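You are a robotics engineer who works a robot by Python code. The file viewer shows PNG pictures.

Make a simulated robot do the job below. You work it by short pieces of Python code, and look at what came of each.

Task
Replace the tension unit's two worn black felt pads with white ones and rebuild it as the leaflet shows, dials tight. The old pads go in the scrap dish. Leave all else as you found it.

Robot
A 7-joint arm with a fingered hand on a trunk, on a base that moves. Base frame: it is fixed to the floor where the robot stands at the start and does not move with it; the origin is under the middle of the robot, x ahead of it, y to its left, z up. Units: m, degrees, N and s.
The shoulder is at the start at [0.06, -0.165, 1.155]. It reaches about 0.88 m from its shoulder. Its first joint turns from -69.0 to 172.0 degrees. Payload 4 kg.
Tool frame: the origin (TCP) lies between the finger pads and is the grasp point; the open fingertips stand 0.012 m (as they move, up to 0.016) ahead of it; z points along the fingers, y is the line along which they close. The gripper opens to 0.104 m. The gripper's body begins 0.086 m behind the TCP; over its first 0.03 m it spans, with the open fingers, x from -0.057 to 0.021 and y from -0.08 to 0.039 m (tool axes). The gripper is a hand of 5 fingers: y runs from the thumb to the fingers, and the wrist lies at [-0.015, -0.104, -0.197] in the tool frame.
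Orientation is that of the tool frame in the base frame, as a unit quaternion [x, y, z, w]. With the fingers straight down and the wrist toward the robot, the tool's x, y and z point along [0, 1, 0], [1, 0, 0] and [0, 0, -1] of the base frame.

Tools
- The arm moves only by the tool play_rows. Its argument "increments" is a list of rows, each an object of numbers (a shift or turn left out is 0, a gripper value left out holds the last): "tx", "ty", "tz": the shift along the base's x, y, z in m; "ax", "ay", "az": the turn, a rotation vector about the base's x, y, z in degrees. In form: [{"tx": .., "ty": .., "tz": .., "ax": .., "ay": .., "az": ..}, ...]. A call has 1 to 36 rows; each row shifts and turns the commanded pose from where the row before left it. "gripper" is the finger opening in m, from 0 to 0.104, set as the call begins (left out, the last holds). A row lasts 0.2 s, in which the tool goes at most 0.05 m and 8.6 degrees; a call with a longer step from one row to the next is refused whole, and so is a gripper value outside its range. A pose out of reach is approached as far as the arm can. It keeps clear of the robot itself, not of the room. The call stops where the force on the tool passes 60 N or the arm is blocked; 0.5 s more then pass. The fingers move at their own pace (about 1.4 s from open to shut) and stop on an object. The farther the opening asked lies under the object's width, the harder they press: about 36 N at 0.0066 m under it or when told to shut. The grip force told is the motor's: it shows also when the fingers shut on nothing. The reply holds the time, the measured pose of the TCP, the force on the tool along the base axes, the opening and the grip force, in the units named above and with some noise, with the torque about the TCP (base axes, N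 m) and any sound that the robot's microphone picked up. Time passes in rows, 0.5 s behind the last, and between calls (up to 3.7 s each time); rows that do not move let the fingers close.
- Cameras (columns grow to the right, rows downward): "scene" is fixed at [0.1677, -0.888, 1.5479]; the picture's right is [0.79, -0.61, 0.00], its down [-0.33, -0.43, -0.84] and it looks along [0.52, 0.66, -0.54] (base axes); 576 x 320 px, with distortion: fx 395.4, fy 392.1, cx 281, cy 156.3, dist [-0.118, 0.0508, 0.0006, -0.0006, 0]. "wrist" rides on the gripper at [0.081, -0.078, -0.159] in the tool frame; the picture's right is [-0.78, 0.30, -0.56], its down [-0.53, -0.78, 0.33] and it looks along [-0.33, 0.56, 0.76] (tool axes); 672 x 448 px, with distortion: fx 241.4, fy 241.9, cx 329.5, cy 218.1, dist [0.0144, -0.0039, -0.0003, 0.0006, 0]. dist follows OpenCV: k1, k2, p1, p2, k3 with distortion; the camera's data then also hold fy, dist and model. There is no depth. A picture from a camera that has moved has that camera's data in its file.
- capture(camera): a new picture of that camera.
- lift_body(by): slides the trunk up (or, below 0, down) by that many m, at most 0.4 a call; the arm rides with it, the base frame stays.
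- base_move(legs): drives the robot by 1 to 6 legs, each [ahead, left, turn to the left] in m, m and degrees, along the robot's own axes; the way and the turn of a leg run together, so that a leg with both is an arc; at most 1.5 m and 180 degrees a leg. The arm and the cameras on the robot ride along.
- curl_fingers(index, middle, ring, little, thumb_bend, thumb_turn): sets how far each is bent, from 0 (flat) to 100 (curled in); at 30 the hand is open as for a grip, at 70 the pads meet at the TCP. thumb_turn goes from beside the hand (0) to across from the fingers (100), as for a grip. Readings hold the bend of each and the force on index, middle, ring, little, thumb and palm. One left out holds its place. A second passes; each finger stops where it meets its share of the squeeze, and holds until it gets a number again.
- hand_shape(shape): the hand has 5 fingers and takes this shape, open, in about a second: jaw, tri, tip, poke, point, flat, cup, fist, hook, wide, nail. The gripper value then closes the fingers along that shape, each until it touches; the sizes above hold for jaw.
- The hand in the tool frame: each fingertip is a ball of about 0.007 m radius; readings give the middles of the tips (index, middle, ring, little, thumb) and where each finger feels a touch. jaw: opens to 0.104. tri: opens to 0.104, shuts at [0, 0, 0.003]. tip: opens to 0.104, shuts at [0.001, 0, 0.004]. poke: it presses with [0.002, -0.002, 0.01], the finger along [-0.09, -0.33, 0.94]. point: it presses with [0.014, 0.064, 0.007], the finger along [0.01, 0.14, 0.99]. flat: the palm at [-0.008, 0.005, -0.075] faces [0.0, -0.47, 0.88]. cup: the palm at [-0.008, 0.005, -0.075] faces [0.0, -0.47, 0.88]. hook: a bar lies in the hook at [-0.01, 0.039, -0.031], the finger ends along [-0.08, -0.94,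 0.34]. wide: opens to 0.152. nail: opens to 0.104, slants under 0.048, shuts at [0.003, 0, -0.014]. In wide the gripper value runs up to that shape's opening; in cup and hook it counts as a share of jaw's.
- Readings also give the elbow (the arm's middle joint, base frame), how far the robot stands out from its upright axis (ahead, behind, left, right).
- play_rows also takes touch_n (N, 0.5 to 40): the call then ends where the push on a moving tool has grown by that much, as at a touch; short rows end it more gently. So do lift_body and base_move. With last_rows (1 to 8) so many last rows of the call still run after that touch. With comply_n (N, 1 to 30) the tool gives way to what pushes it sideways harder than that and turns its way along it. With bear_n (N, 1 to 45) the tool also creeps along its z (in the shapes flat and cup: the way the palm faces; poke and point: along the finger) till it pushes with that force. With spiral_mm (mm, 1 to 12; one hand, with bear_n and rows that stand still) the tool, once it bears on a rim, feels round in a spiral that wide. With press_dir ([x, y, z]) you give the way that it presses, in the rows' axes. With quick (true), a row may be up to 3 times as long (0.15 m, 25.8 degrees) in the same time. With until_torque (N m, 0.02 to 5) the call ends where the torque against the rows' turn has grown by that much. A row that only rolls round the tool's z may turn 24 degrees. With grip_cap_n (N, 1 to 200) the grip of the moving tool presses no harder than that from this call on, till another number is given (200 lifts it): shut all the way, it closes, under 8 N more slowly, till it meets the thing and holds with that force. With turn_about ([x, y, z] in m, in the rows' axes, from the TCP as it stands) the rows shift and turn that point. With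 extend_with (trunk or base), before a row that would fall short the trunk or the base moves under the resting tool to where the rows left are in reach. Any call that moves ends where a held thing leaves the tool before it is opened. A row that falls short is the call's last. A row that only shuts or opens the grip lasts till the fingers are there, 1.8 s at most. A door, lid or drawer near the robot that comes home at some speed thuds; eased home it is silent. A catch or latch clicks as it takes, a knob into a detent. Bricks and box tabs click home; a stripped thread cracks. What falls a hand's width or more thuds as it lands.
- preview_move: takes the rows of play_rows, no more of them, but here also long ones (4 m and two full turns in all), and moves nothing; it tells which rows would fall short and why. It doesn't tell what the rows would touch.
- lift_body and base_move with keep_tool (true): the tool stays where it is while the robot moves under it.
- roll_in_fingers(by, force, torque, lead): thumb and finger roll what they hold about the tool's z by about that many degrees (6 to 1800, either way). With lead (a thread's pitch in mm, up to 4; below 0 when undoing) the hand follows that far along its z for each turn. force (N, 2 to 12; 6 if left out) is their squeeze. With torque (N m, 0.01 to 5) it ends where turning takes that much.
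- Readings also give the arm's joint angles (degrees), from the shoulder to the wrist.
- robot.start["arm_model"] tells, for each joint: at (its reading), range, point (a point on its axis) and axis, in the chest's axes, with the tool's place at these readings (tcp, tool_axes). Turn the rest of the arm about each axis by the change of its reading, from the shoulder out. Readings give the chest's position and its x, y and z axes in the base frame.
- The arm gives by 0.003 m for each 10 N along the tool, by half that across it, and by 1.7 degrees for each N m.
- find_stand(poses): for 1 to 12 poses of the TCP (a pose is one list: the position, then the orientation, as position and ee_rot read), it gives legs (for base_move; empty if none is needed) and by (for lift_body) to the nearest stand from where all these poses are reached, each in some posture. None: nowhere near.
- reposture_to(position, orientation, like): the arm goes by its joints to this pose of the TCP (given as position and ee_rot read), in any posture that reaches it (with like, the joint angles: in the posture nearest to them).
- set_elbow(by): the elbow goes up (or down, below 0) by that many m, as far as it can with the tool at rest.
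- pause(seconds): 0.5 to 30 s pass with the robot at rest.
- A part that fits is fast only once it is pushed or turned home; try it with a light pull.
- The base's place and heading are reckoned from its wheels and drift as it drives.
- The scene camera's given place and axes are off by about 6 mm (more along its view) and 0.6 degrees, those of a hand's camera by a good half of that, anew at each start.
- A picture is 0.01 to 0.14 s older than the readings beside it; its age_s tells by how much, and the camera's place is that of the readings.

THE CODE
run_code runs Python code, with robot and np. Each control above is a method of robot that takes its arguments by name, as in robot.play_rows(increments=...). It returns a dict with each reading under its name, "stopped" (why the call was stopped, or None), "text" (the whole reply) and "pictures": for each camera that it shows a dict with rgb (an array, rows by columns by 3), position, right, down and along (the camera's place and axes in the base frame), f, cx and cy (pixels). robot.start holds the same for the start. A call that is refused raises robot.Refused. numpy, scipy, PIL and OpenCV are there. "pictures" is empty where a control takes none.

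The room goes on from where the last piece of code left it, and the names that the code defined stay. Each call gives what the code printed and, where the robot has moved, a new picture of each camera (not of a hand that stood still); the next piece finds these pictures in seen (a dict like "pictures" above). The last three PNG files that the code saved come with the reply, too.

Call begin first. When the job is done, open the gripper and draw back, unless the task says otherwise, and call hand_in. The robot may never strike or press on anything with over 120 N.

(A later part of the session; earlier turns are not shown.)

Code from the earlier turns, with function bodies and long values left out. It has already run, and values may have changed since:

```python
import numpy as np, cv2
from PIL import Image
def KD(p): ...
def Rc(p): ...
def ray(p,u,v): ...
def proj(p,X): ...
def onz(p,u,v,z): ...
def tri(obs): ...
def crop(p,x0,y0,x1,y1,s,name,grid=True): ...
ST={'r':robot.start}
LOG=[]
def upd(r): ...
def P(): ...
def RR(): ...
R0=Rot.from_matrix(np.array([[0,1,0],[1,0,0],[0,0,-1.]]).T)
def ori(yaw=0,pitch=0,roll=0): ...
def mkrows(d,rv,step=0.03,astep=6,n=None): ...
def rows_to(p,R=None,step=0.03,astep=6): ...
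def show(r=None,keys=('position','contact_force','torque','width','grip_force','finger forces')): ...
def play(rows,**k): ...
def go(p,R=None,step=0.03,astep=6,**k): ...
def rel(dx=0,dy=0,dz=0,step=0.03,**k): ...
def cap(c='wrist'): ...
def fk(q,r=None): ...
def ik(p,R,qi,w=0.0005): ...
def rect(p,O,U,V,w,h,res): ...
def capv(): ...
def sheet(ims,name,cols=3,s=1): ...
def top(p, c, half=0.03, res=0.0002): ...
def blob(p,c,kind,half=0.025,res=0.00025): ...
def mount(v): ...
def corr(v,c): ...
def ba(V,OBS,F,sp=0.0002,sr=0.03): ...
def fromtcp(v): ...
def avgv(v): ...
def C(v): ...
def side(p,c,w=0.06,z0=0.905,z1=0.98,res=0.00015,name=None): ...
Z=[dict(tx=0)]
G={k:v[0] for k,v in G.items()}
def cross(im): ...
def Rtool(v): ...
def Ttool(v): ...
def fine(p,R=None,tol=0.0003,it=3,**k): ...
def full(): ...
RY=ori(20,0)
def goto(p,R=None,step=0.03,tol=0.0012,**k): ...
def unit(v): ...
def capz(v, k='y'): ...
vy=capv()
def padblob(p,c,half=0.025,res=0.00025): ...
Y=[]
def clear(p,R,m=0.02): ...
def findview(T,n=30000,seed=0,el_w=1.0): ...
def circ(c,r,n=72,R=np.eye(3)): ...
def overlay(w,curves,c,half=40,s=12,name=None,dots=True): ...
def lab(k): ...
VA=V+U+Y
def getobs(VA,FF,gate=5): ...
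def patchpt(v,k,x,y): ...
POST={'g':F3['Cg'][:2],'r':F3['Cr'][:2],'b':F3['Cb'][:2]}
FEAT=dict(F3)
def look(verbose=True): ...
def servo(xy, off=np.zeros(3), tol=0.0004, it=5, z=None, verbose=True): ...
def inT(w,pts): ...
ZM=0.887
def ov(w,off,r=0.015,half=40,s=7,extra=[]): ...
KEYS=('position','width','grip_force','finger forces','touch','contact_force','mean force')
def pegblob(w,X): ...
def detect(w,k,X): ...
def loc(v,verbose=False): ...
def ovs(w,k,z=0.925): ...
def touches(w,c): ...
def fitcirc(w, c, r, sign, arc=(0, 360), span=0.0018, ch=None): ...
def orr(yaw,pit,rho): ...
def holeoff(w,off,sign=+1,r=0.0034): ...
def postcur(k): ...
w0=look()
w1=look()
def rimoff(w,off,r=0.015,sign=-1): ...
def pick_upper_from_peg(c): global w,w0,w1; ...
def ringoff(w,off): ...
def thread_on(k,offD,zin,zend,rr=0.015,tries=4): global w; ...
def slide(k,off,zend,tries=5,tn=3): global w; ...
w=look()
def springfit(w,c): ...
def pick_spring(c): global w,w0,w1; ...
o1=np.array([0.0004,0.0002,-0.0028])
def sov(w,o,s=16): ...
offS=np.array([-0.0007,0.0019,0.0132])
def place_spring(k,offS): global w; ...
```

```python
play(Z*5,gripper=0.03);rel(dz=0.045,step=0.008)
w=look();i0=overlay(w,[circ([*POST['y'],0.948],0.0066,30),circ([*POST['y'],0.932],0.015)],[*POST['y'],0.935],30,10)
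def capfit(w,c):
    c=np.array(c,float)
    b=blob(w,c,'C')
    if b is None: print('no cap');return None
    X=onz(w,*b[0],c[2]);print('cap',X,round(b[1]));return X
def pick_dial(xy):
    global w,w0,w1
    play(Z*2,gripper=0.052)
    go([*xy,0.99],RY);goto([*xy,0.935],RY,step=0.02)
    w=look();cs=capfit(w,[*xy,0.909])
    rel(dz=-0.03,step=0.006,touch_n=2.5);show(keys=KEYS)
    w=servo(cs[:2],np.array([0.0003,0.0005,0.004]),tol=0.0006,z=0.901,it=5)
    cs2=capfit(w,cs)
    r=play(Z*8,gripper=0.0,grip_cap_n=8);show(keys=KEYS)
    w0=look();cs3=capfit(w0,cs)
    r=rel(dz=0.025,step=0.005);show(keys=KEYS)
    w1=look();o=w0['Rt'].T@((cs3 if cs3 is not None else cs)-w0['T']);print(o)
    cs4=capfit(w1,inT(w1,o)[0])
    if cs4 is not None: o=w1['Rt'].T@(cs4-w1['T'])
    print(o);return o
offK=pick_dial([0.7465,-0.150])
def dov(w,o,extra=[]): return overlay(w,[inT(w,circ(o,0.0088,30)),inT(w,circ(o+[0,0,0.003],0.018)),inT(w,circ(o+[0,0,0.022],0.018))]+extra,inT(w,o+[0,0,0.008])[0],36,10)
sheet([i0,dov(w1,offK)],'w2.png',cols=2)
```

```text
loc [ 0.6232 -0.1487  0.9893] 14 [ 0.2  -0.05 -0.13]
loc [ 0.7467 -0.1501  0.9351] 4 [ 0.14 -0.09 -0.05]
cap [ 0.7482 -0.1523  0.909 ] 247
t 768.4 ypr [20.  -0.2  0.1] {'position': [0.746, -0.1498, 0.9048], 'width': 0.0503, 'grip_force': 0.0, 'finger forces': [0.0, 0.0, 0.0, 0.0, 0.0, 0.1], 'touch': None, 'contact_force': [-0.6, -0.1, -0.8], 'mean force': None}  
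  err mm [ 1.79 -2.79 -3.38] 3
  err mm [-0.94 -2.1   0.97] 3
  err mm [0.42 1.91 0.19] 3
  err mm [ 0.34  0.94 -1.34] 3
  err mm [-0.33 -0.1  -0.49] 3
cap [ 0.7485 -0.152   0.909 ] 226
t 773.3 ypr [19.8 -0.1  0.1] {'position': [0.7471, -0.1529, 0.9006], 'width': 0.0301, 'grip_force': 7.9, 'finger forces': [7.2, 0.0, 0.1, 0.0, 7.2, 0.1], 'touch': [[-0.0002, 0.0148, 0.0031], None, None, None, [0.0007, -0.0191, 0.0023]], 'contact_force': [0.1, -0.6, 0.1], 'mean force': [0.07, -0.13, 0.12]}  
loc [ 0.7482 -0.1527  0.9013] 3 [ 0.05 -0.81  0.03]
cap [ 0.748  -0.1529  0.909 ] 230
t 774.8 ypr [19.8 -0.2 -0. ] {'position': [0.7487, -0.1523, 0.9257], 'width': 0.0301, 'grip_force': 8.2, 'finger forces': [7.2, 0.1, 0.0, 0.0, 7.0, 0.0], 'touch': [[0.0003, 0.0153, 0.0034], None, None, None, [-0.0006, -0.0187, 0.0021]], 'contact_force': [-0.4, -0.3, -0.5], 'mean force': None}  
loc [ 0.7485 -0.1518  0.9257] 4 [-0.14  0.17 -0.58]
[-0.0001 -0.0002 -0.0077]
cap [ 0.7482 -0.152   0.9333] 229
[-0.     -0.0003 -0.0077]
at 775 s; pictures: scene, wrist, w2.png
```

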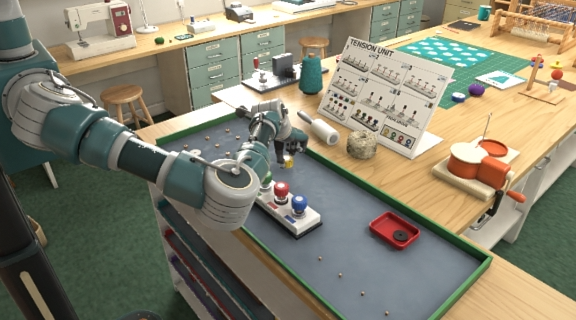

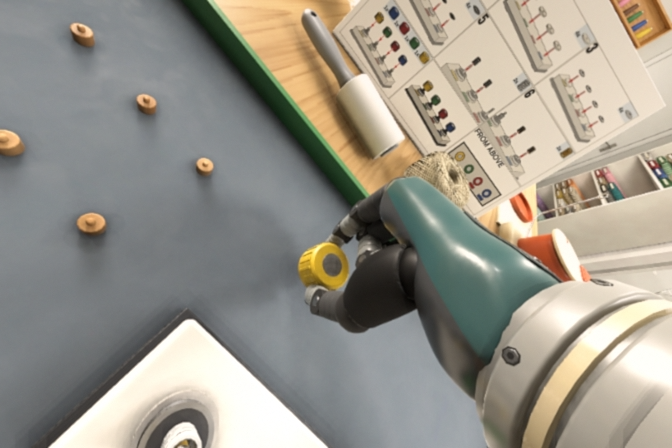

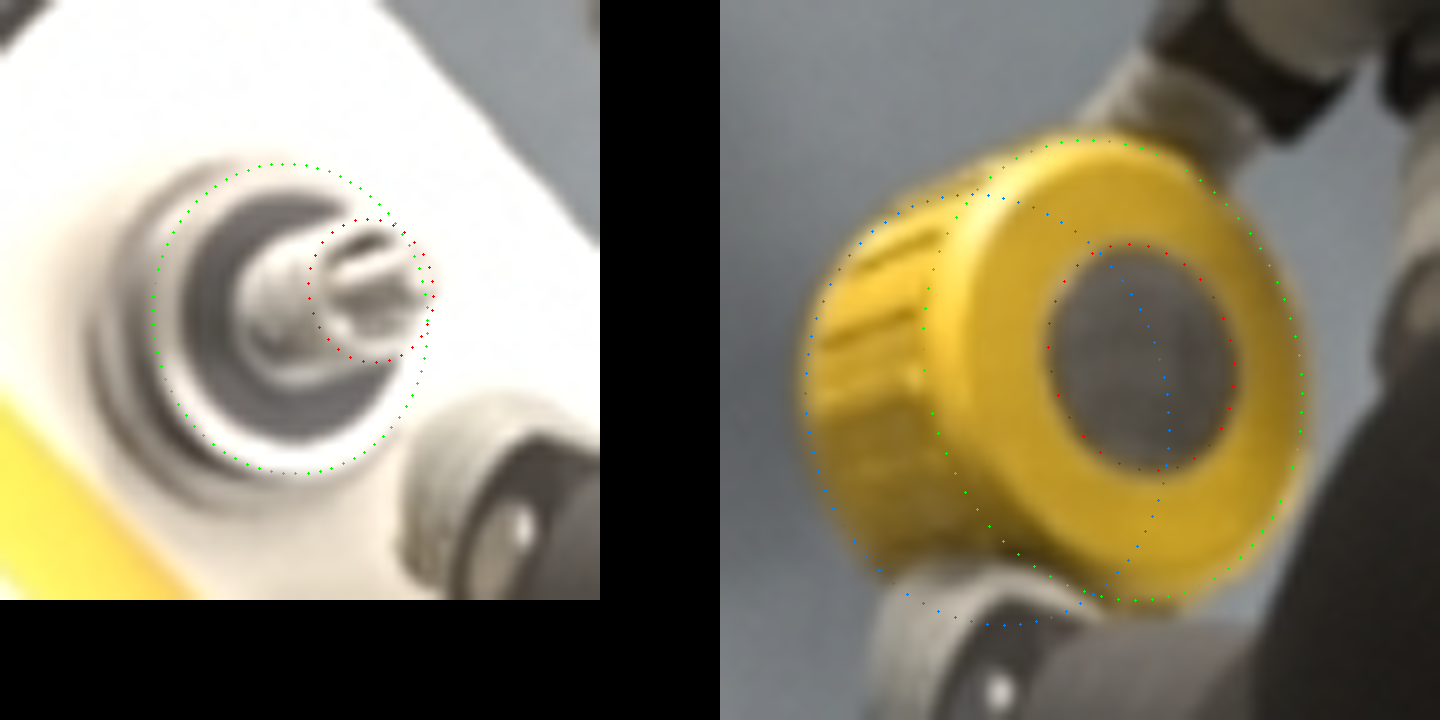

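```python
ob=[]
for v in [vy]+Y+VA[9:12]:
    ww=loc(v);b=blob(ww,[0.7475,-0.1512,0.9105],'C')
    if b is not None: ob.append((ww,*b[0]));print(ww['position'],b)
b=blob(w,[0.7485,-0.152,0.909],'C');ob.append((w,*b[0]))
X,e=tri(ob);print(X,e)
HD=X[2]-ZM;print('dial height',HD)
```

```text
[ 0.6451 -0.0987  1.0893] (array([316.9287, 268.7974]), np.float64(241.625))
[0.6426 0.0254 1.0219] (array([243.5945, 226.391 ]), np.float64(234.6875))
[ 0.6008 -0.0312  1.0854] (array([204.9701, 183.741 ]), np.float64(243.6875))
[ 0.4898 -0.0778  1.0897] (array([246.309 , 285.1487]), np.float64(271.87500000000006))
[ 0.7473 -0.1514  0.9107] [0.0001, 0.0003, 0.0001, 0.0003, 0.0001]
dial height 0.023671102362624374
at 775 s; pictures: none, as the robot has not moved
```

```python
def capoff(w,zt):
    c=inT(w,[0,0,zt])[0];X=capfit(w,c)
    return None if X is None else w['Rt'].T@(X-w['T'])
offK=capoff(w1,-0.0094);print(offK)
def place_dial(k,offK):
    global w
    rel(dz=0.075,step=0.02)
    t=POST[k]-RY.apply(offK)[:2]
    go([*t,0.998],RY,step=0.02);goto([*t,0.978],RY,step=0.008)
    w=look();o=capoff(w,offK[2]);print(o)
    if o is not None: offK=o
    w=servo(POST[k],offK,tol=0.0004,z=0.9765,it=8)
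    ims=[dov(w,offK,postcur(k))]
    r=rel(dz=-0.016,step=0.001,touch_n=2.5);show(keys=KEYS);w=look();ims.append(dov(w,offK,postcur(k)))
    print('top',inT(w,offK)[0],(inT(w,offK)[0][:2]-POST[k])*1000)
    sheet(ims,'w2.png',cols=2);return offK
offK=place_dial('y',offK)
```

```text
cap [ 0.7471 -0.1514  0.9351] 224
[ 0.0009 -0.0012 -0.0094]
loc [ 0.6262 -0.1481  0.9778] 13 [-0.1  -0.37  0.41]
no cap
None
  err mm [ 0.03 -0.48 -1.25] 12
  err mm [ 0.   -0.37 -0.98] 12
  err mm [0.13 0.07 0.67] 12
  err mm [ 0.08 -0.75  0.35] 12
  err mm [-0.66  0.14 -0.29] 12
  err mm [-0.24  0.17  0.12] 13
t 787.9 ypr [20.  -0.1  0.1] {'position': [0.6258, -0.1481, 0.9676], 'width': 0.0, 'grip_force': 7.8, 'finger forces': [0.0, 0.0, 0.0, 0.1, 0.1, 0.1], 'touch': None, 'contact_force': [-0.4, -0.8, 1.7], 'mean force': None} STOP: stopped in row 13: the force on the tool changed by as much as was asked; the commanded pose now lies on the row's line, as far along as the tool got
loc [ 0.6258 -0.1475  0.9666] 12 [ 0.07 -0.02 -0.19]
top [ 0.6243 -0.1471  0.976 ] [-0.5176  1.0123]
at 788 s; pictures: scene, wrist, w2.png
```

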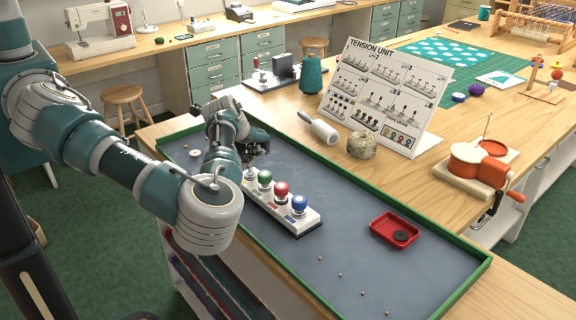

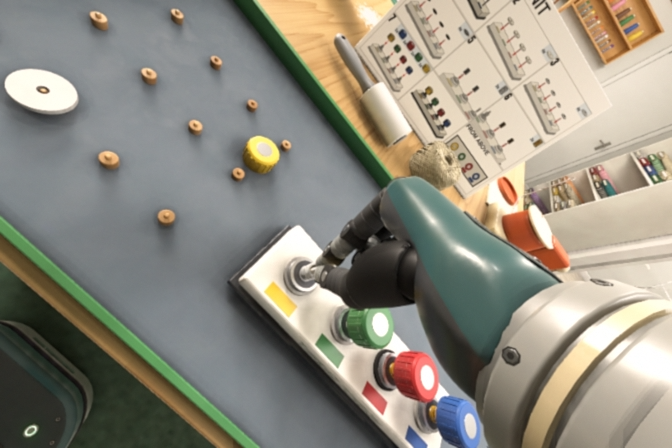

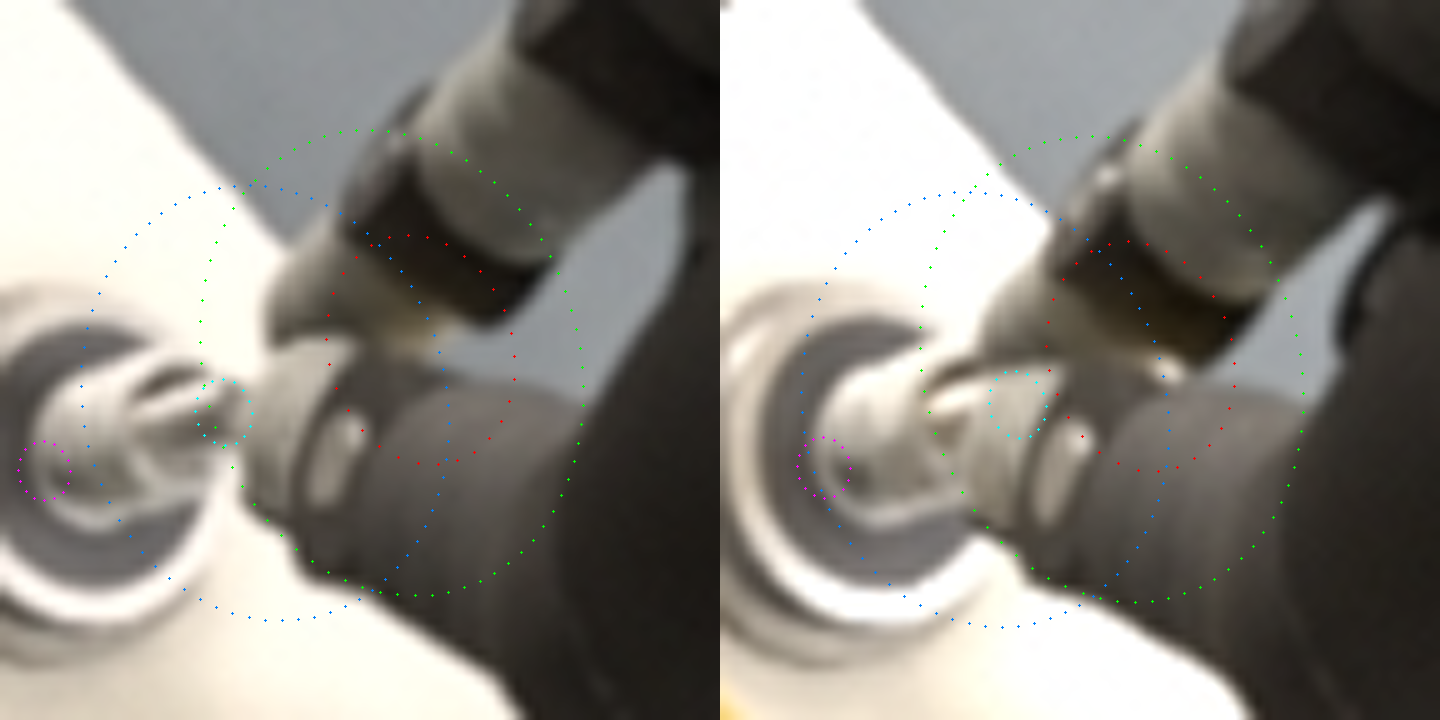

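```python
for l in LOG[-16:-6]: print(l['time_s'],l['position'],l['width'],l['finger forces'],l.get('touch'),l['stopped'],[k for k in l if 'sound' in k or 'heard' in k],[x for x in l['text'].split('\n') if 'sound' in x or 'hear' in x])
rel(dz=0.035,step=0.008);play(Z*5,gripper=0.052)
w=look();print(onz(w,*proj(w,[0.69,-0.03,0.91])[0],0.91))
Image.fromarray(cross(top(w,[0.70,-0.03,0.9107],0.07,0.0002))).save('w2.png')
```

```text
769.3 [0.7478, -0.1553, 0.9015] 0.0503 [0.0, 0.0, 0.1, 0.0, 0.0, 0.0] None None [] []
769.8 [0.7475, -0.1537, 0.9021] 0.0503 [0.1, 0.1, 0.0, 0.0, 0.0, 0.0] None None [] []
770.5 [0.7471, -0.1529, 0.9008] 0.0503 [0.1, 0.0, 0.0, 0.0, 0.1, 0.1] None None [] []
773.3 [0.7471, -0.1529, 0.9006] 0.0301 [7.2, 0.0, 0.1, 0.0, 7.2, 0.1] [[-0.0002, 0.0148, 0.0031], None, None, None, [0.0007, -0.0191, 0.0023]] None [] []
774.8 [0.7487, -0.1523, 0.9257] 0.0301 [7.2, 0.1, 0.0, 0.0, 7.0, 0.0] [[0.0003, 0.0153, 0.0034], None, None, None, [-0.0006, -0.0187, 0.0021]] None [] []
776.1 [0.7489, -0.1502, 0.999] 0.0262 [0.0, 0.0, 0.0, 0.1, 0.1, 0.0] None None ['heard'] ['heard: thud']
776.8 [0.7491, -0.1501, 0.9987] 0.0049 [0.1, 0.0, 0.1, 0.1, 0.0, 0.1] None stopped in row 1: the held thing left the tool; the commanded pose is now the measured one [] []
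780.6 [0.6286, -0.1491, 0.9794] 0.0 [0.0, 0.0, 0.0, 0.1, 0.0, 0.0] None None [] []
781.1 [0.6242, -0.1503, 0.9787] 0.0 [0.0, 0.1, 0.1, 0.0, 0.0, 0.0] None None [] []
781.9 [0.626, -0.1487, 0.978] 0.0 [0.0, 0.1, 0.0, 0.0, 0.1, 0.0] None None [] []
loc [ 0.6255 -0.1477  1.0019] 11 [-0.04  0.24  0.16]
[ 0.69 -0.03  0.91]
at 791 s; pictures: scene, wrist, w2.png
```

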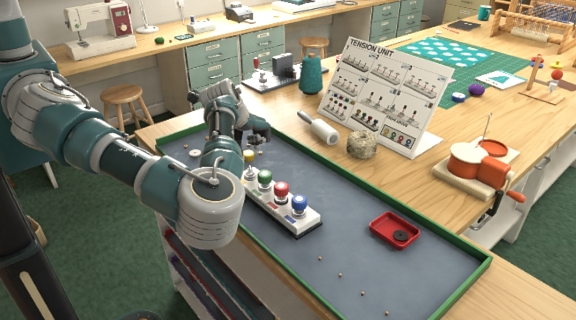

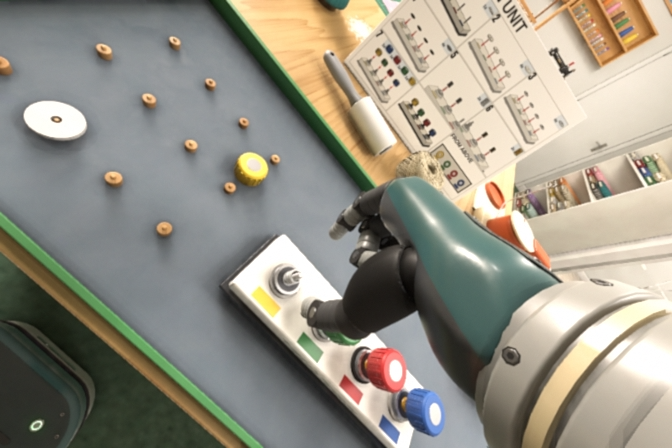

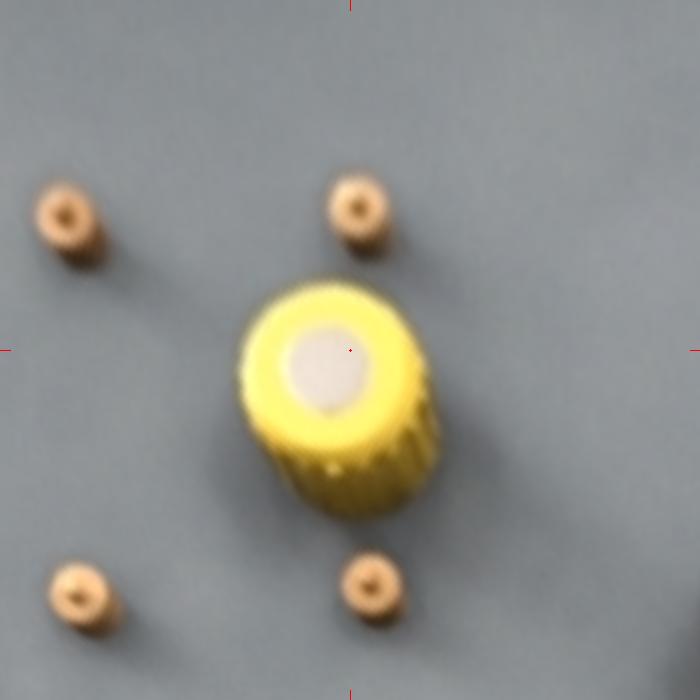

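```python
go([0.69,-0.06,1.0],RY)
upd(robot.hand_shape(shape='tri'))
for g in (0.056,0.036):
    r=play(Z*4,gripper=g);print(g,r['width'],r['bend'],r['fingertips'])
v=capv();crop(v,260,180,420,340,5,'w2.png')
r=play(Z*4,gripper=0.054)
```

```text
0.056 0.0557 [49.0, 49.0, 95.0, 96.0, 48.0, 100.0] [[0.0087, 0.0343, 0.0047], [-0.0092, 0.0351, 0.0042], [-0.0244, -0.0076, -0.0561], [-0.0366, -0.0074, -0.0615], [-0.0004, -0.0373, 0.0034]]
0.036 0.0347 [56.0, 57.0, 95.0, 96.0, 57.0, 100.0] [[0.0088, 0.0251, 0.0032], [-0.0094, 0.0244, 0.0038], [-0.0251, -0.007, -0.0554], [-0.0366, -0.0074, -0.0615], [0.0, -0.0246, 0.0032]]
at 799 s; pictures: scene, wrist, w2.png
```

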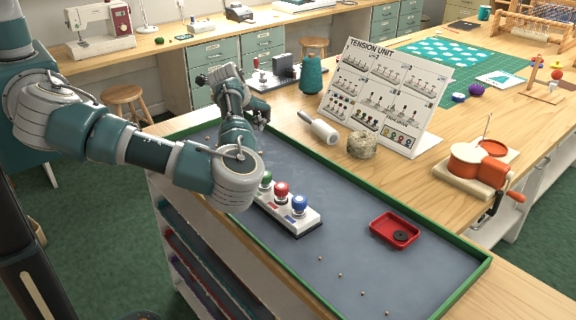

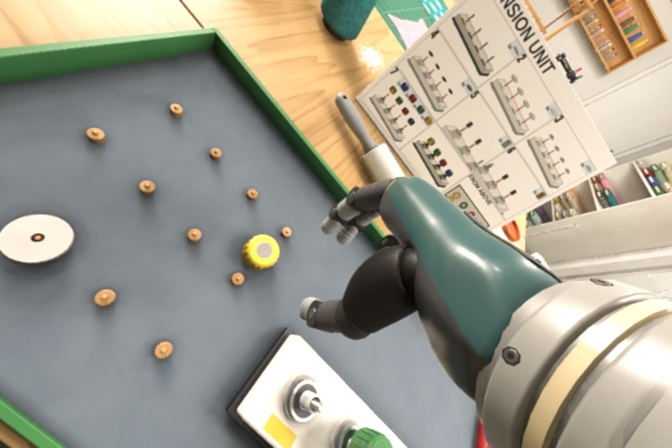

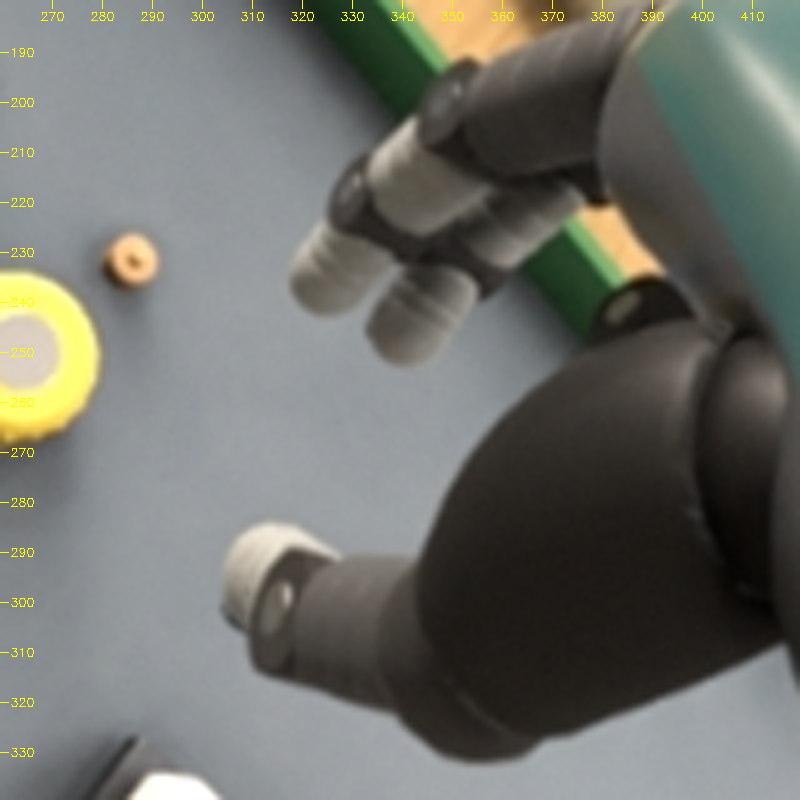

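```python
GUARD=[True]
def upd(r):
    ST['r']=r; LOG.append({k:v for k,v in r.items() if k!='pictures'})
    h=[x for x in r['text'].split('\n') if x.startswith('heard')]
    if h: print('HEARD',h,r['time_s'])
    if GUARD[0] and ((r['stopped'] and 'left the tool' in r['stopped']) or any('thud' in x or 'crack' in x for x in h)): raise RuntimeError('lost: '+r['text'])
    return r
def pick_dial(xy,R):
    global w,w0,w1
    go([*xy,0.98],R);goto([*xy,0.935],R,step=0.02)
    w=look();cs=capfit(w,[*xy,0.9107])
    offT=np.array([0.0,0.0005,0.004])
    goto([*(cs[:2]-R.apply(offT)[:2]),0.922],R)
    r=rel(dz=-0.017,step=0.004,touch_n=2.5);show(keys=KEYS)
    w=servo(cs[:2],offT,tol=0.0008,z=0.9015,it=4)
    r=play(Z*8,gripper=0.0,grip_cap_n=8);show(keys=KEYS)
    w0=look();cs3=capfit(w0,cs)
    r=rel(dz=0.012,step=0.004);show(keys=KEYS)
    w1=look();o=capoff(w1,w0['T'][2]-0.9107);print(o)
    upd(robot.pause(seconds=2));w=look();print(capoff(w,o[2]));return o
offK=pick_dial([0.6965,-0.026],ori(50,0))
Image.fromarray(dov(w,offK)).save('w2.png')
```

```text
loc [ 0.6974 -0.026   0.9351] 7 [ 0.28  0.11 -0.1 ]
cap [ 0.6965 -0.0253  0.9107] 231
t 804.2 ypr [49.8 -0.1  0. ] {'position': [0.6943, -0.0253, 0.9053], 'width': 0.0524, 'grip_force': 0.0, 'finger forces': [0.1, 0.0, 0.1, 0.0, 0.0, 0.0], 'touch': None, 'contact_force': [-0.1, 0.6, -0.3], 'mean force': None}  
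  err mm [ 1.39 -0.32 -3.97] 7
  err mm [-0.33 -0.54 -0.17] 7
t 808.2 ypr [49.8 -0.1  0. ] {'position': [0.696, -0.025, 0.901], 'width': 0.0294, 'grip_force': 8.2, 'finger forces': [3.5, 3.7, 0.0, 0.0, 7.4, 0.0], 'touch': [[0.0072, 0.016, 0.0025], [-0.0076, 0.0169, 0.0024], None, None, [0.0, -0.0171, 0.0026]], 'contact_force': [0.2, 0.0, 0.7], 'mean force': [0.07, -0.03, 0.08]}  
loc [ 0.6964 -0.0253  0.9017] 7 [ 0.26 -0.33 -0.17]
cap [ 0.6976 -0.0248  0.9107] 232
t 809.2 ypr [49.8 -0.1  0. ] {'position': [0.6958, -0.0242, 0.9131], 'width': 0.0293, 'grip_force': 7.8, 'finger forces': [3.4, 3.5, 0.1, 0.1, 7.0, 0.1], 'touch': [[0.0067, 0.0155, 0.003], [-0.0075, 0.0162, 0.0026], None, None, [-0.0007, -0.0178, 0.002]], 'contact_force': [-0.3, -0.1, 0.3], 'mean force': None}  
loc [ 0.6958 -0.0251  0.9131] 8 [-0.07  0.56 -0.35]
cap [ 0.6967 -0.0248  0.9221] 232
[-0.0005  0.0008 -0.009 ]
loc [ 0.6956 -0.025   0.9128] 8 [-0.09  0.61 -0.39]
cap [ 0.6963 -0.0246  0.9219] 229
[-0.0002  0.0008 -0.009 ]
at 811 s; pictures: scene, wrist, w2.png
```

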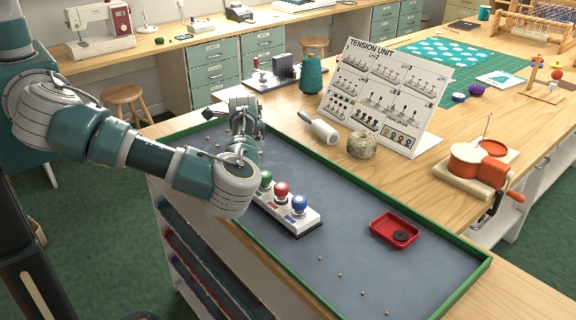

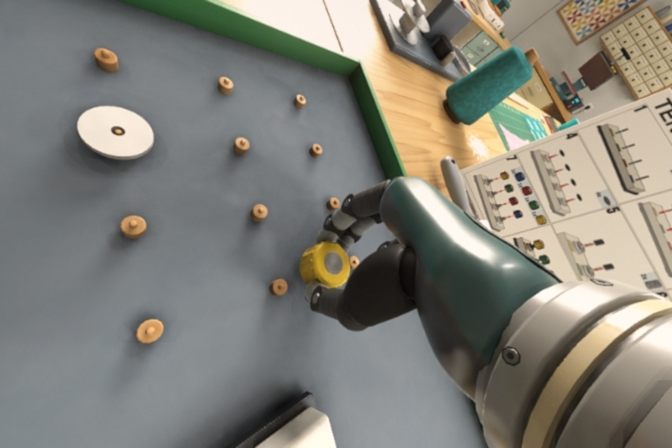

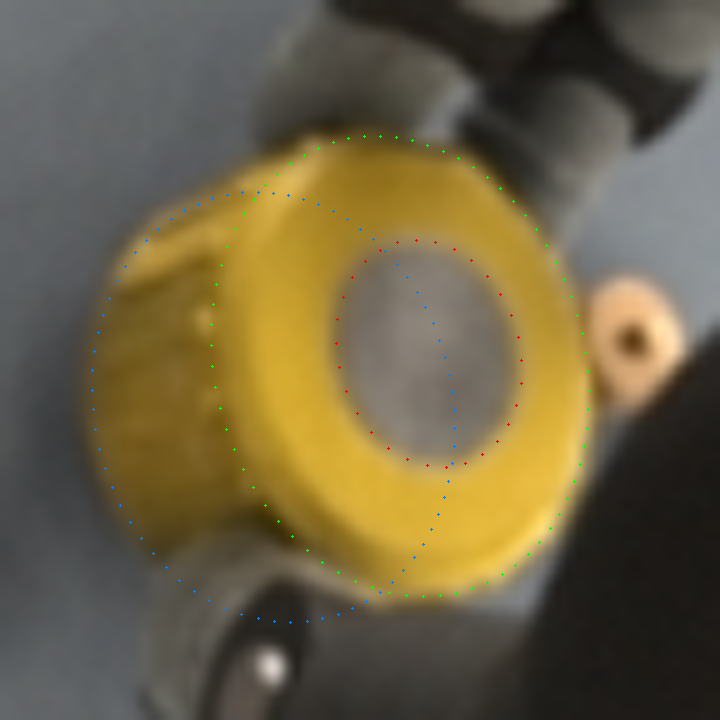

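```python
def place_dial(k,offK,R):
    global w
    rel(dz=0.992-P()[2],step=0.01)
    t=POST[k]-R.apply(offK)[:2]
    go([*t,0.992],R,step=0.012,astep=4);goto([*t,0.978],R,step=0.006)
    w=look();o=capoff(w,offK[2]);print(o)
    assert o is not None
    offK=o
    w=servo(POST[k],offK,tol=0.0004,z=0.977,it=8)
    ims=[dov(w,offK,postcur(k))]
    r=rel(dz=-0.016,step=0.001,touch_n=2.5);show(keys=KEYS);w=look();ims.append(dov(w,offK,postcur(k)))
    print('top',inT(w,offK)[0],(inT(w,offK)[0][:2]-POST[k])*1000,capoff(w,offK[2]))
    sheet(ims,'w2.png',cols=2);return offK
RK=ori(50,0)
offK=place_dial('y',offK,RK)
```

```text
loc [ 0.6236 -0.148   0.9782] 13 [-0.08 -0.08 -0.53]
cap [ 0.6244 -0.1476  0.9872] 227
[-0.0003  0.0008 -0.009 ]
  err mm [ 0.45 -0.59 -1.18] 13
  err mm [ 0.12  0.12 -0.53] 13
  err mm [ 0.2   0.11 -0.43] 13
t 820.9 ypr [49.5  0.1  0.1] {'position': [0.6243, -0.1478, 0.9652], 'width': 0.0282, 'grip_force': 8.0, 'finger forces': [3.9, 4.2, 0.0, 0.1, 7.0, 0.0], 'touch': [[0.0079, 0.016, 0.0043], [-0.0083, 0.0169, 0.003], None, None, [0.0003, -0.0168, 0.0016]], 'contact_force': [-0.6, 2.9, -1.5], 'mean force': None} STOP: stopped in row 13: the force on the tool changed by as much as was asked; the commanded pose now lies on the row's line, as far along as the tool got
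loc [ 0.624  -0.1488  0.9658] 13 [-0.16  0.09 -0.75]
cap [ 0.6244 -0.1479  0.9748] 226
top [ 0.6248 -0.1483  0.9748] [-0.0304 -0.1907] [ 0.0003  0.0009 -0.009 ]
at 821 s; pictures: scene, wrist, w2.png
```

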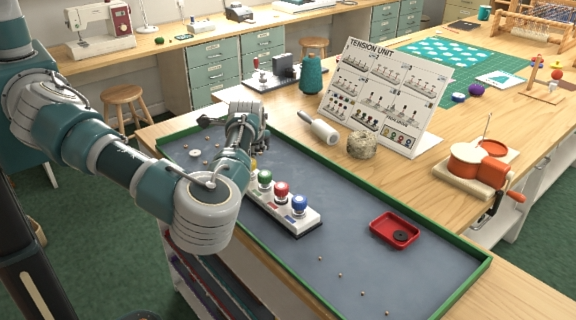

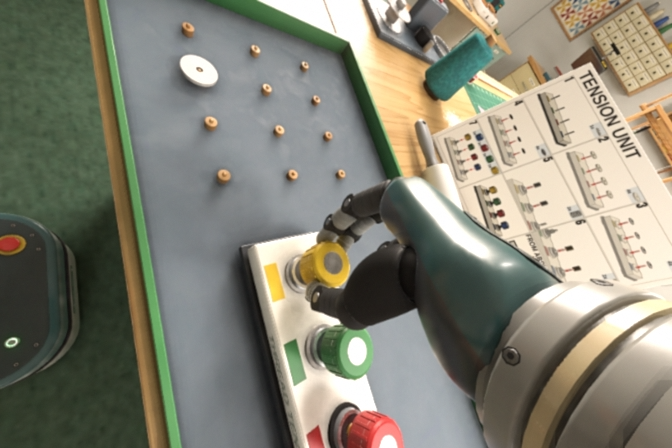

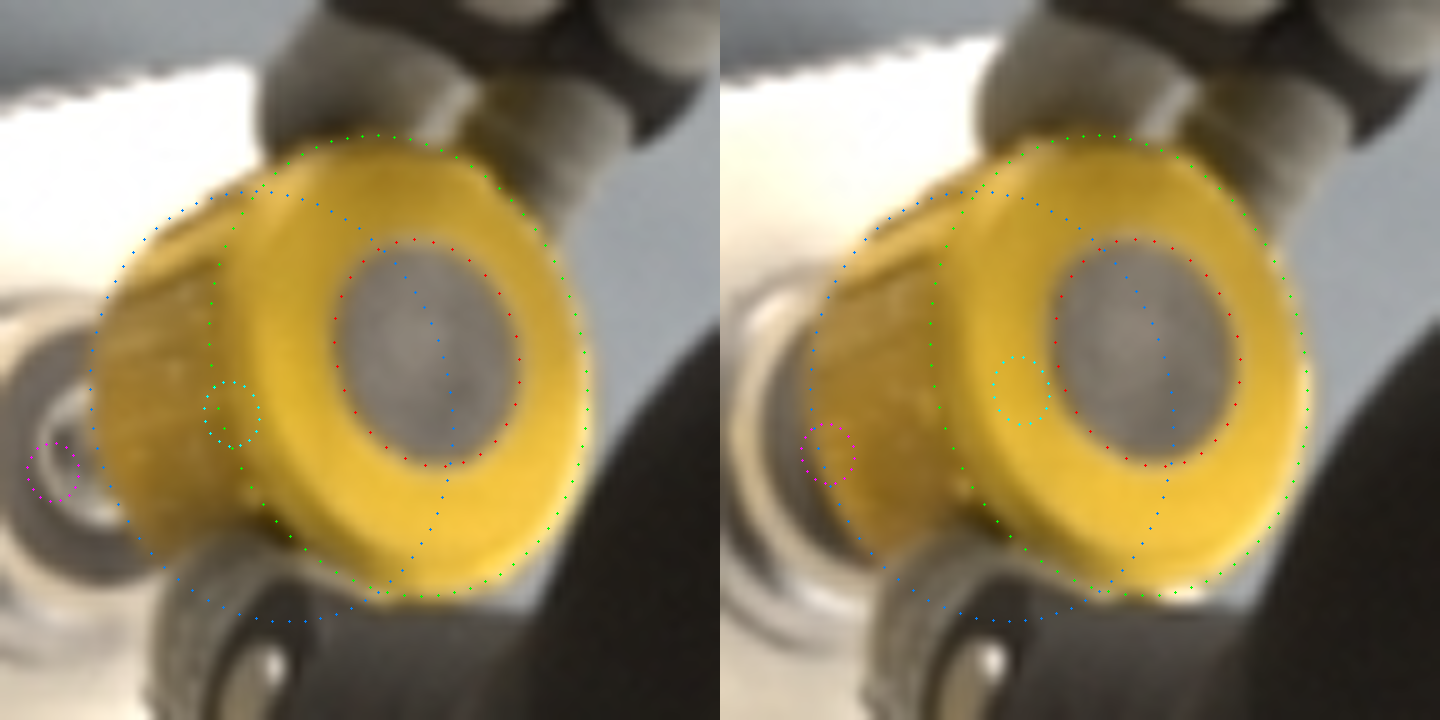

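```python
KT=('position','width','finger forces','contact_force','mean force','torque')
r=play([dict(ty=0.0006)]+Z*3);show(keys=KT)
r=play(Z*6,bear_n=2);show(keys=KT);w=look();print(capz(capv()))
for i in range(2):
    r=play([dict(az=-5)]*6+Z*3,bear_n=2,until_torque=0.2);show(keys=KT);w=look();print(capz(capv()))
    if r['stopped']:break
Image.fromarray(dov(w,offK,postcur('y'))).save('w2.png')
```

```text
t 821.7 ypr [49.5  0.1  0.1] {'position': [0.6243, -0.1479, 0.9652], 'width': 0.0281, 'finger forces': [4.1, 4.4, 0.0, 0.0, 6.8, 0.0], 'contact_force': [0.6, 1.7, -1.7], 'mean force': [-0.77, 2.65, -1.56], 'torque': [-0.04, -0.03, -0.01]}  
t 823.1 ypr [49.5  0.1  0.1] {'position': [0.6245, -0.1478, 0.9647], 'width': 0.0285, 'finger forces': [3.9, 4.4, 0.0, 0.1, 7.4, 0.0], 'contact_force': [-0.6, 1.2, 1.9], 'mean force': [-1.22, 2.01, 1.98], 'torque': [0.0, -0.04, 0.04]}  
loc [ 0.6241 -0.1487  0.9653] 13 [-0.22  0.05 -0.78]
(array([ 0.6248, -0.1479,  0.9746]), np.float64(243.12500000000003))
t 825.1 ypr [20.  -0.1  0.3] {'position': [0.6245, -0.1489, 0.9649], 'width': 0.0281, 'finger forces': [3.9, 4.1, 0.0, 0.1, 7.4, 0.0], 'contact_force': [-1.7, 3.3, 1.0], 'mean force': [-0.76, 2.3, 1.44], 'torque': [0.05, -0.03, 0.05]}  
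loc [ 0.624  -0.1485  0.965 ] 12 [ 0.18  0.04 -1.  ]
(array([ 0.625 , -0.1479,  0.9741]), np.float64(275.375))
t 827.3 ypr [-10.2   0.4  -0.1] {'position': [0.6248, -0.1488, 0.9647], 'width': 0.0281, 'finger forces': [3.9, 3.4, 0.1, 0.1, 8.0, 0.0], 'contact_force': [-0.7, 2.9, 1.3], 'mean force': [-0.91, 2.95, 1.67], 'torque': [-0.01, 0.01, 0.04]}  
loc [ 0.6244 -0.1482  0.9648] 7 [-0.04  0.21 -0.19]
(array([ 0.6256, -0.1476,  0.9745]), np.float64(270.3125))
at 827 s; pictures: scene, wrist, w2.png
```

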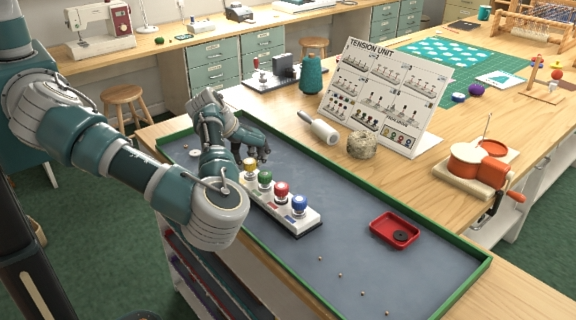

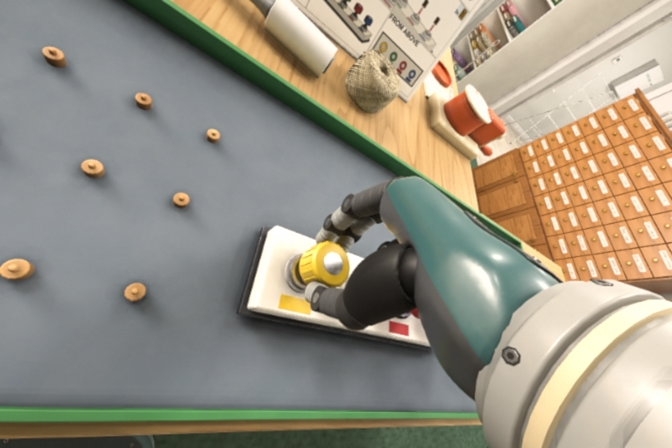

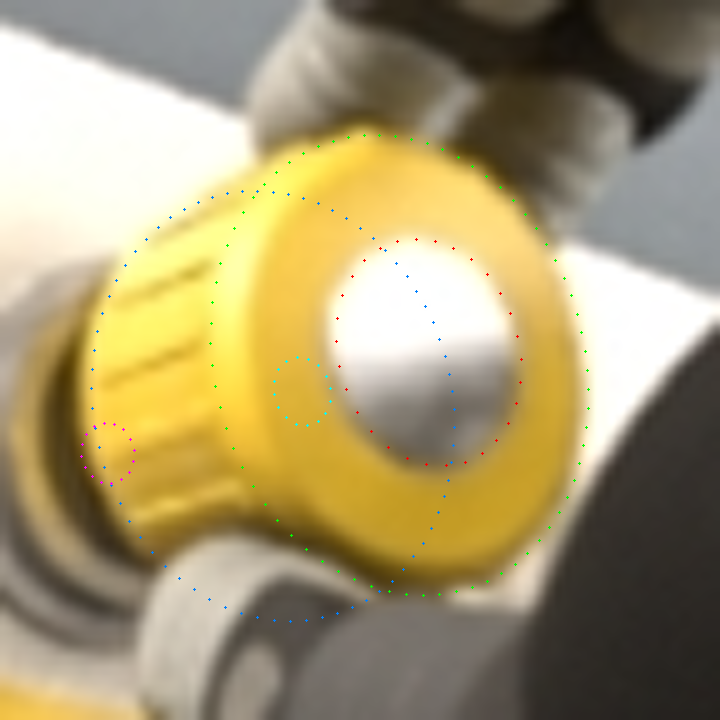

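```python
def yawnow(): return (RR()*R0.inv()).as_euler('ZYX',degrees=True)[0]
YAW=[-10.]
def turn_to(y,xy=None,z=None,astep=8,**k):
    d=np.zeros(3)
    if xy is not None: d[:2]=np.array(xy)-P()[:2]
    if z is not None: d[2]=z-P()[2]
    y0=YAW[0]+((yawnow()-YAW[0]+180)%360-180)
    r=play(mkrows(d,[0,0,y-y0],0.01,astep)+Z*2,**k)
    yy=yawnow();YAW[0]=y+((yy-y+180)%360-180) if not r['stopped'] else min(y,y0)+((yy-min(y,y0)+10)%360-10)
    return r
def topz(k):
    w=look(False);best=None
    for z in (0.972,0.969,0.975):
        b=blob(w,[*POST[k],z],'C')
        if b is not None:
            o,d=ray(w,*b[0]);n=d[:2]/np.linalg.norm(d[:2]);t=((POST[k]-o[:2])@n)/np.linalg.norm(d[:2]);return round(float((o+t*d)[2]),4)
def stroke(k,z,y0,y1,capn=8,tq=0.15,astep=7,pitch=0.001):
    play(Z*3,gripper=0.044)
    turn_to(y0,POST[k],z)
    goto([*(POST[k]-ori(y0).apply([0,0.0007,0])[:2]),z],ori(y0),tol=0.001)
    r=play(Z*5,gripper=0.0,grip_cap_n=capn);t0=r['torque'][2]
    dz=pitch*(y1-y0)/360
    r=turn_to(y1,None,P()[2]+dz,astep=astep,until_torque=tq)
    print('yaw',round(YAW[0],1),'T',r['position'],'F',r['contact_force'],'tq',t0,r['torque'][2],r['finger forces'],'top',topz(k),r['stopped'] or '')
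    return r
z=0.9648
for i in range(4):
    r=stroke('y',z,170,-10);z-=0.0005
    if r['stopped']: break
```

```text
yaw -10.6 T [0.626, -0.1499, 0.9651] F [-2.0, -1.9, 0.2] tq 0.01 0.01 [3.6, 3.3, 0.0, 0.1, 7.8, 0.1] top 0.9737 
yaw -10.5 T [0.6241, -0.1493, 0.963] F [-1.0, 3.9, -0.8] tq 0.02 0.01 [5.2, 3.3, 0.0, 0.0, 8.0, 0.0] top 0.9733 
yaw -10.1 T [0.6248, -0.1497, 0.9619] F [-4.3, -7.5, 0.2] tq 0.0 0.05 [3.3, 3.6, 0.0, 0.0, 8.8, 0.0] top 0.9726 
yaw -10.1 T [0.6236, -0.1497, 0.9631] F [-5.9, -0.7, 0.6] tq -0.02 0.07 [2.5, 1.1, 0.0, 0.2, 8.6, 0.1] top 0.972
at 895 s; pictures: scene, wrist
```

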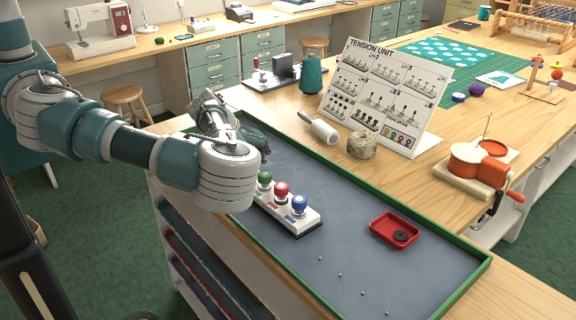

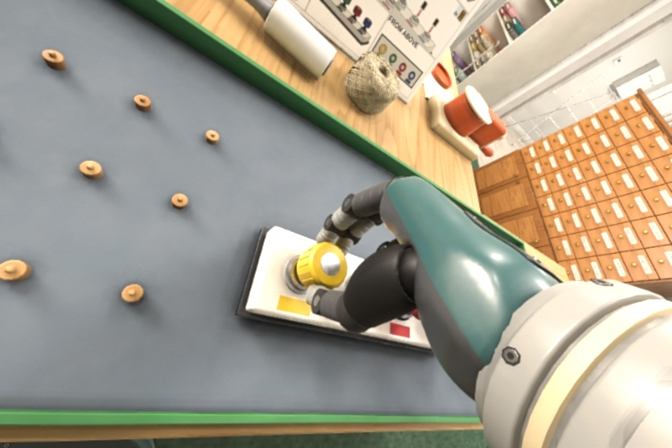

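```python
def unitcheck():
    v=capv();keep=dict(FEAT)
    for k in list(FEAT):
        if k[0] in 'LC': FEAT.pop(k)
    w=loc(v);FEAT.update(keep);out=[]
    for k in keep:
        if k[0] in 'LC':
            b=blob(w,keep[k],k[0])
            if b is not None: out.append((k,((onz(w,*b[0],keep[k][2])-keep[k])[:2]*1000).round(1).tolist()))
    print('unit',len(w['n']),out)
unitcheck()
z=0.9628
for i in range(5):
    r=stroke('y',z,170,-10,astep=6);z-=0.0005
    if r['stopped']: break
unitcheck()
```

```text
unit 5 [('Ly', [-0.3, 0.7]), ('Lr', [-0.3, 0.7])]
yaw -10.1 T [0.6252, -0.1498, 0.9629] F [-1.3, -3.3, -0.7] tq 0.02 0.04 [3.0, 3.7, 0.0, 0.0, 8.0, 0.0] top 0.9717 
yaw -10.1 T [0.6256, -0.1479, 0.9617] F [-4.3, -3.9, 0.2] tq 0.01 0.01 [2.8, 2.7, 0.1, 0.1, 8.3, 0.1] top 0.971 
yaw -10.0 T [0.6245, -0.1475, 0.9614] F [1.4, -0.9, -0.2] tq -0.02 0.06 [5.2, 3.7, 0.0, 0.1, 6.6, 0.1] top 0.9704 
yaw 65.5 T [0.625, -0.1484, 0.9606] F [-0.9, 1.8, -0.1] tq -0.02 0.12 [5.6, 3.5, 0.0, 0.0, 6.6, 0.0] top 0.9707 stopped in row 18: the torque grew by the amount asked; the commanded pose is now the measured one
unit 7 [('Ly', [0.5, 0.6]), ('Lg', [0.7, 0.7]), ('Cg', [0.5, 0.5])]
at 962 s; pictures: scene, wrist
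```

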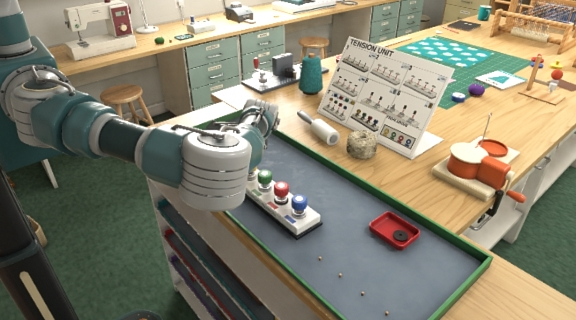

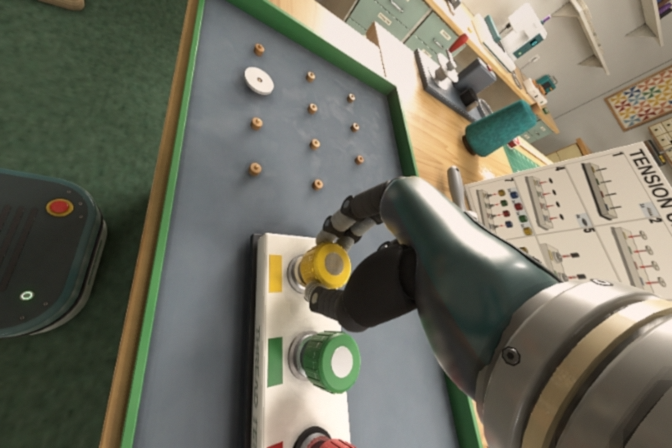

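```python
def tq(n=4):
    t=[];
    for i in range(n): t.append(play(Z)['torque'][2])
    return round(float(np.mean(t)),3)
r=play(Z*4,gripper=0.0,grip_cap_n=16);print(tq(),r['finger forces'])
for i in range(10):
    r=play([dict(az=-2.5)]*2,until_torque=0.2);t=tq();print(round(yawnow(),1),t,r['contact_force'],r['finger forces'],r['stopped'])
    if t>0.26: break
print(topz('y'))
```

```text
0.073 [8.2, 6.9, 0.0, 0.0, 13.1, 0.0]
60.7 0.138 [-1.5, 1.4, -1.0] [7.9, 8.1, 0.0, 0.1, 13.8, 0.1] None
55.7 0.17 [-1.6, 1.3, 1.5] [9.7, 6.9, 0.0, 0.1, 14.2, 0.0] None
50.6 0.158 [-0.4, 1.7, 1.4] [10.5, 7.5, 0.0, 0.0, 14.1, 0.0] None
45.6 0.183 [-0.2, 2.0, 0.1] [10.3, 7.9, 0.0, 0.1, 14.0, 0.0] None
40.7 0.198 [-1.3, 2.9, 0.1] [10.7, 7.4, 0.1, 0.0, 14.0, 0.0] None
35.7 0.203 [-2.0, 2.3, -0.2] [10.4, 7.4, 0.0, 0.1, 14.5, 0.0] None
30.7 0.208 [0.0, 2.7, 0.3] [10.7, 8.0, 0.0, 0.0, 14.6, 0.1] None
25.8 0.215 [-1.5, 1.0, 1.1] [11.1, 7.3, 0.1, 0.1, 15.1, 0.0] None
20.6 0.22 [0.6, 1.1, 0.6] [11.4, 7.9, 0.0, 0.0, 15.0, 0.1] None
15.7 0.237 [0.3, 1.6, -0.5] [11.4, 7.0, 0.1, 0.0, 15.1, 0.1] None
0.9711
at 984 s; pictures: scene, wrist
```

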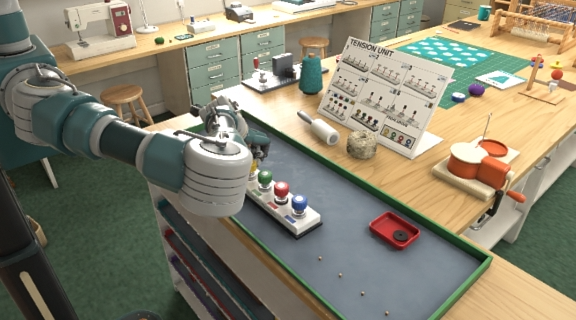

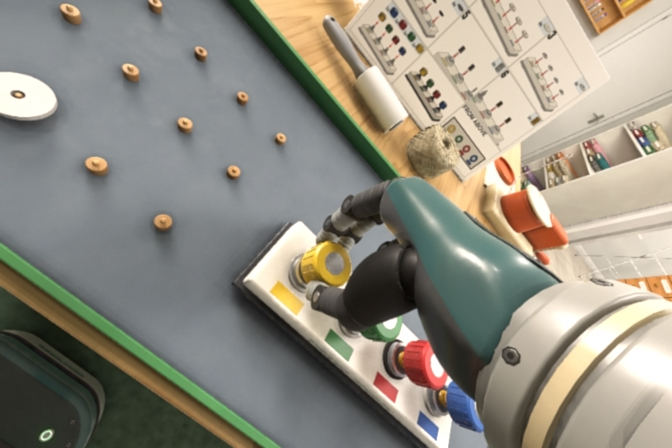

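```python
play([dict(az=2.5)]);play(Z*5,gripper=0.046);rel(dz=0.04,step=0.01)
print('yellow top',topz('y'),'green',topz('g'))
for k in ('Cr',): FEAT_R=FEAT.pop(k)
go([*POST['r'],1.0],ori(0,0));YAW[0]=0
print('red top',topz('r'))
goto([*(POST['r']-ori(0).apply([0,0.0007,0])[:2]),0.975],ori(0));r=rel(dz=-0.0135,step=0.004,touch_n=3);show(keys=KT)
w=servo(POST['r'],np.array([0,0.0007,0]),tol=0.0006,z=0.9615,it=4)
r=play(Z*8,gripper=0.0,grip_cap_n=16);print(tq(),r['finger forces'])
for i in range(14):
    r=play([dict(az=2)]*2,until_torque=0.5);t=tq(3);print(round(yawnow(),1),t,r['contact_force'],r['finger forces'],r['stopped'])
    if abs(t)>0.6: break
```

```text
yellow top 0.9707 green None
red top 0.9708
t 991.4 ypr [-0.  -0.3  0.2] {'position': [0.628, -0.2799, 0.9606], 'width': 0.0453, 'finger forces': [0.0, 0.1, 0.0, 0.0, 0.0, 0.0], 'contact_force': [0.9, -0.3, -0.5], 'mean force': None, 'torque': [0.03, -0.01, 0.03]}  
  err mm [ 0.8  -1.45  0.83] 3
  err mm [ 0.02  0.27 -1.06] 5
  err mm [-0.18  0.86 -0.93] 5
  err mm [-0.43  0.06  0.54] 3
0.003 [7.0, 7.4, 0.1, 0.1, 13.8, 0.0]
3.9 -0.083 [1.5, -0.4, -0.1] [6.9, 7.8, 0.0, 0.0, 13.4, 0.0] None
7.5 -0.203 [1.2, -1.3, 1.1] [8.3, 10.0, 0.0, 0.0, 14.9, 0.0] None
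11.9 -0.17 [1.4, -0.2, 0.6] [6.6, 8.5, 0.0, 0.0, 15.1, 0.0] None
16.0 -0.183 [0.2, 2.2, 0.3] [7.6, 8.6, 0.0, 0.0, 15.2, 0.0] None
19.7 -0.243 [2.2, 2.5, -0.8] [7.2, 9.7, 0.1, 0.1, 14.8, 0.0] None
23.8 -0.223 [-0.4, 2.7, 0.2] [6.2, 8.7, 0.0, 0.0, 14.9, 0.0] None
27.8 -0.213 [-2.4, 4.1, 0.8] [6.3, 8.3, 0.1, 0.0, 15.5, 0.0] None
31.8 -0.203 [-2.3, 4.2, 0.0] [6.4, 8.1, 0.0, 0.0, 15.5, 0.0] None
35.7 -0.193 [-3.8, 3.8, 0.3] [6.4, 8.3, 0.1, 0.0, 16.2, 0.0] None
39.8 -0.203 [-1.9, 2.7, -0.5] [6.2, 8.3, 0.0, 0.0, 15.7, 0.0] None
43.8 -0.16 [-2.7, 1.8, 0.5] [5.9, 8.0, 0.1, 0.1, 16.1, 0.0] None
47.9 -0.183 [-3.5, 1.2, 0.3] [6.5, 8.4, 0.1, 0.0, 16.7, 0.0] None
51.8 -0.153 [-0.7, 2.0, -0.3] [6.8, 9.1, 0.0, 0.0, 16.0, 0.0] None
55.9 -0.153 [-3.3, 0.8, -0.3] [6.5, 8.6, 0.1, 0.1, 16.5, 0.1] None
at 1021 s; pictures: scene, wrist
```

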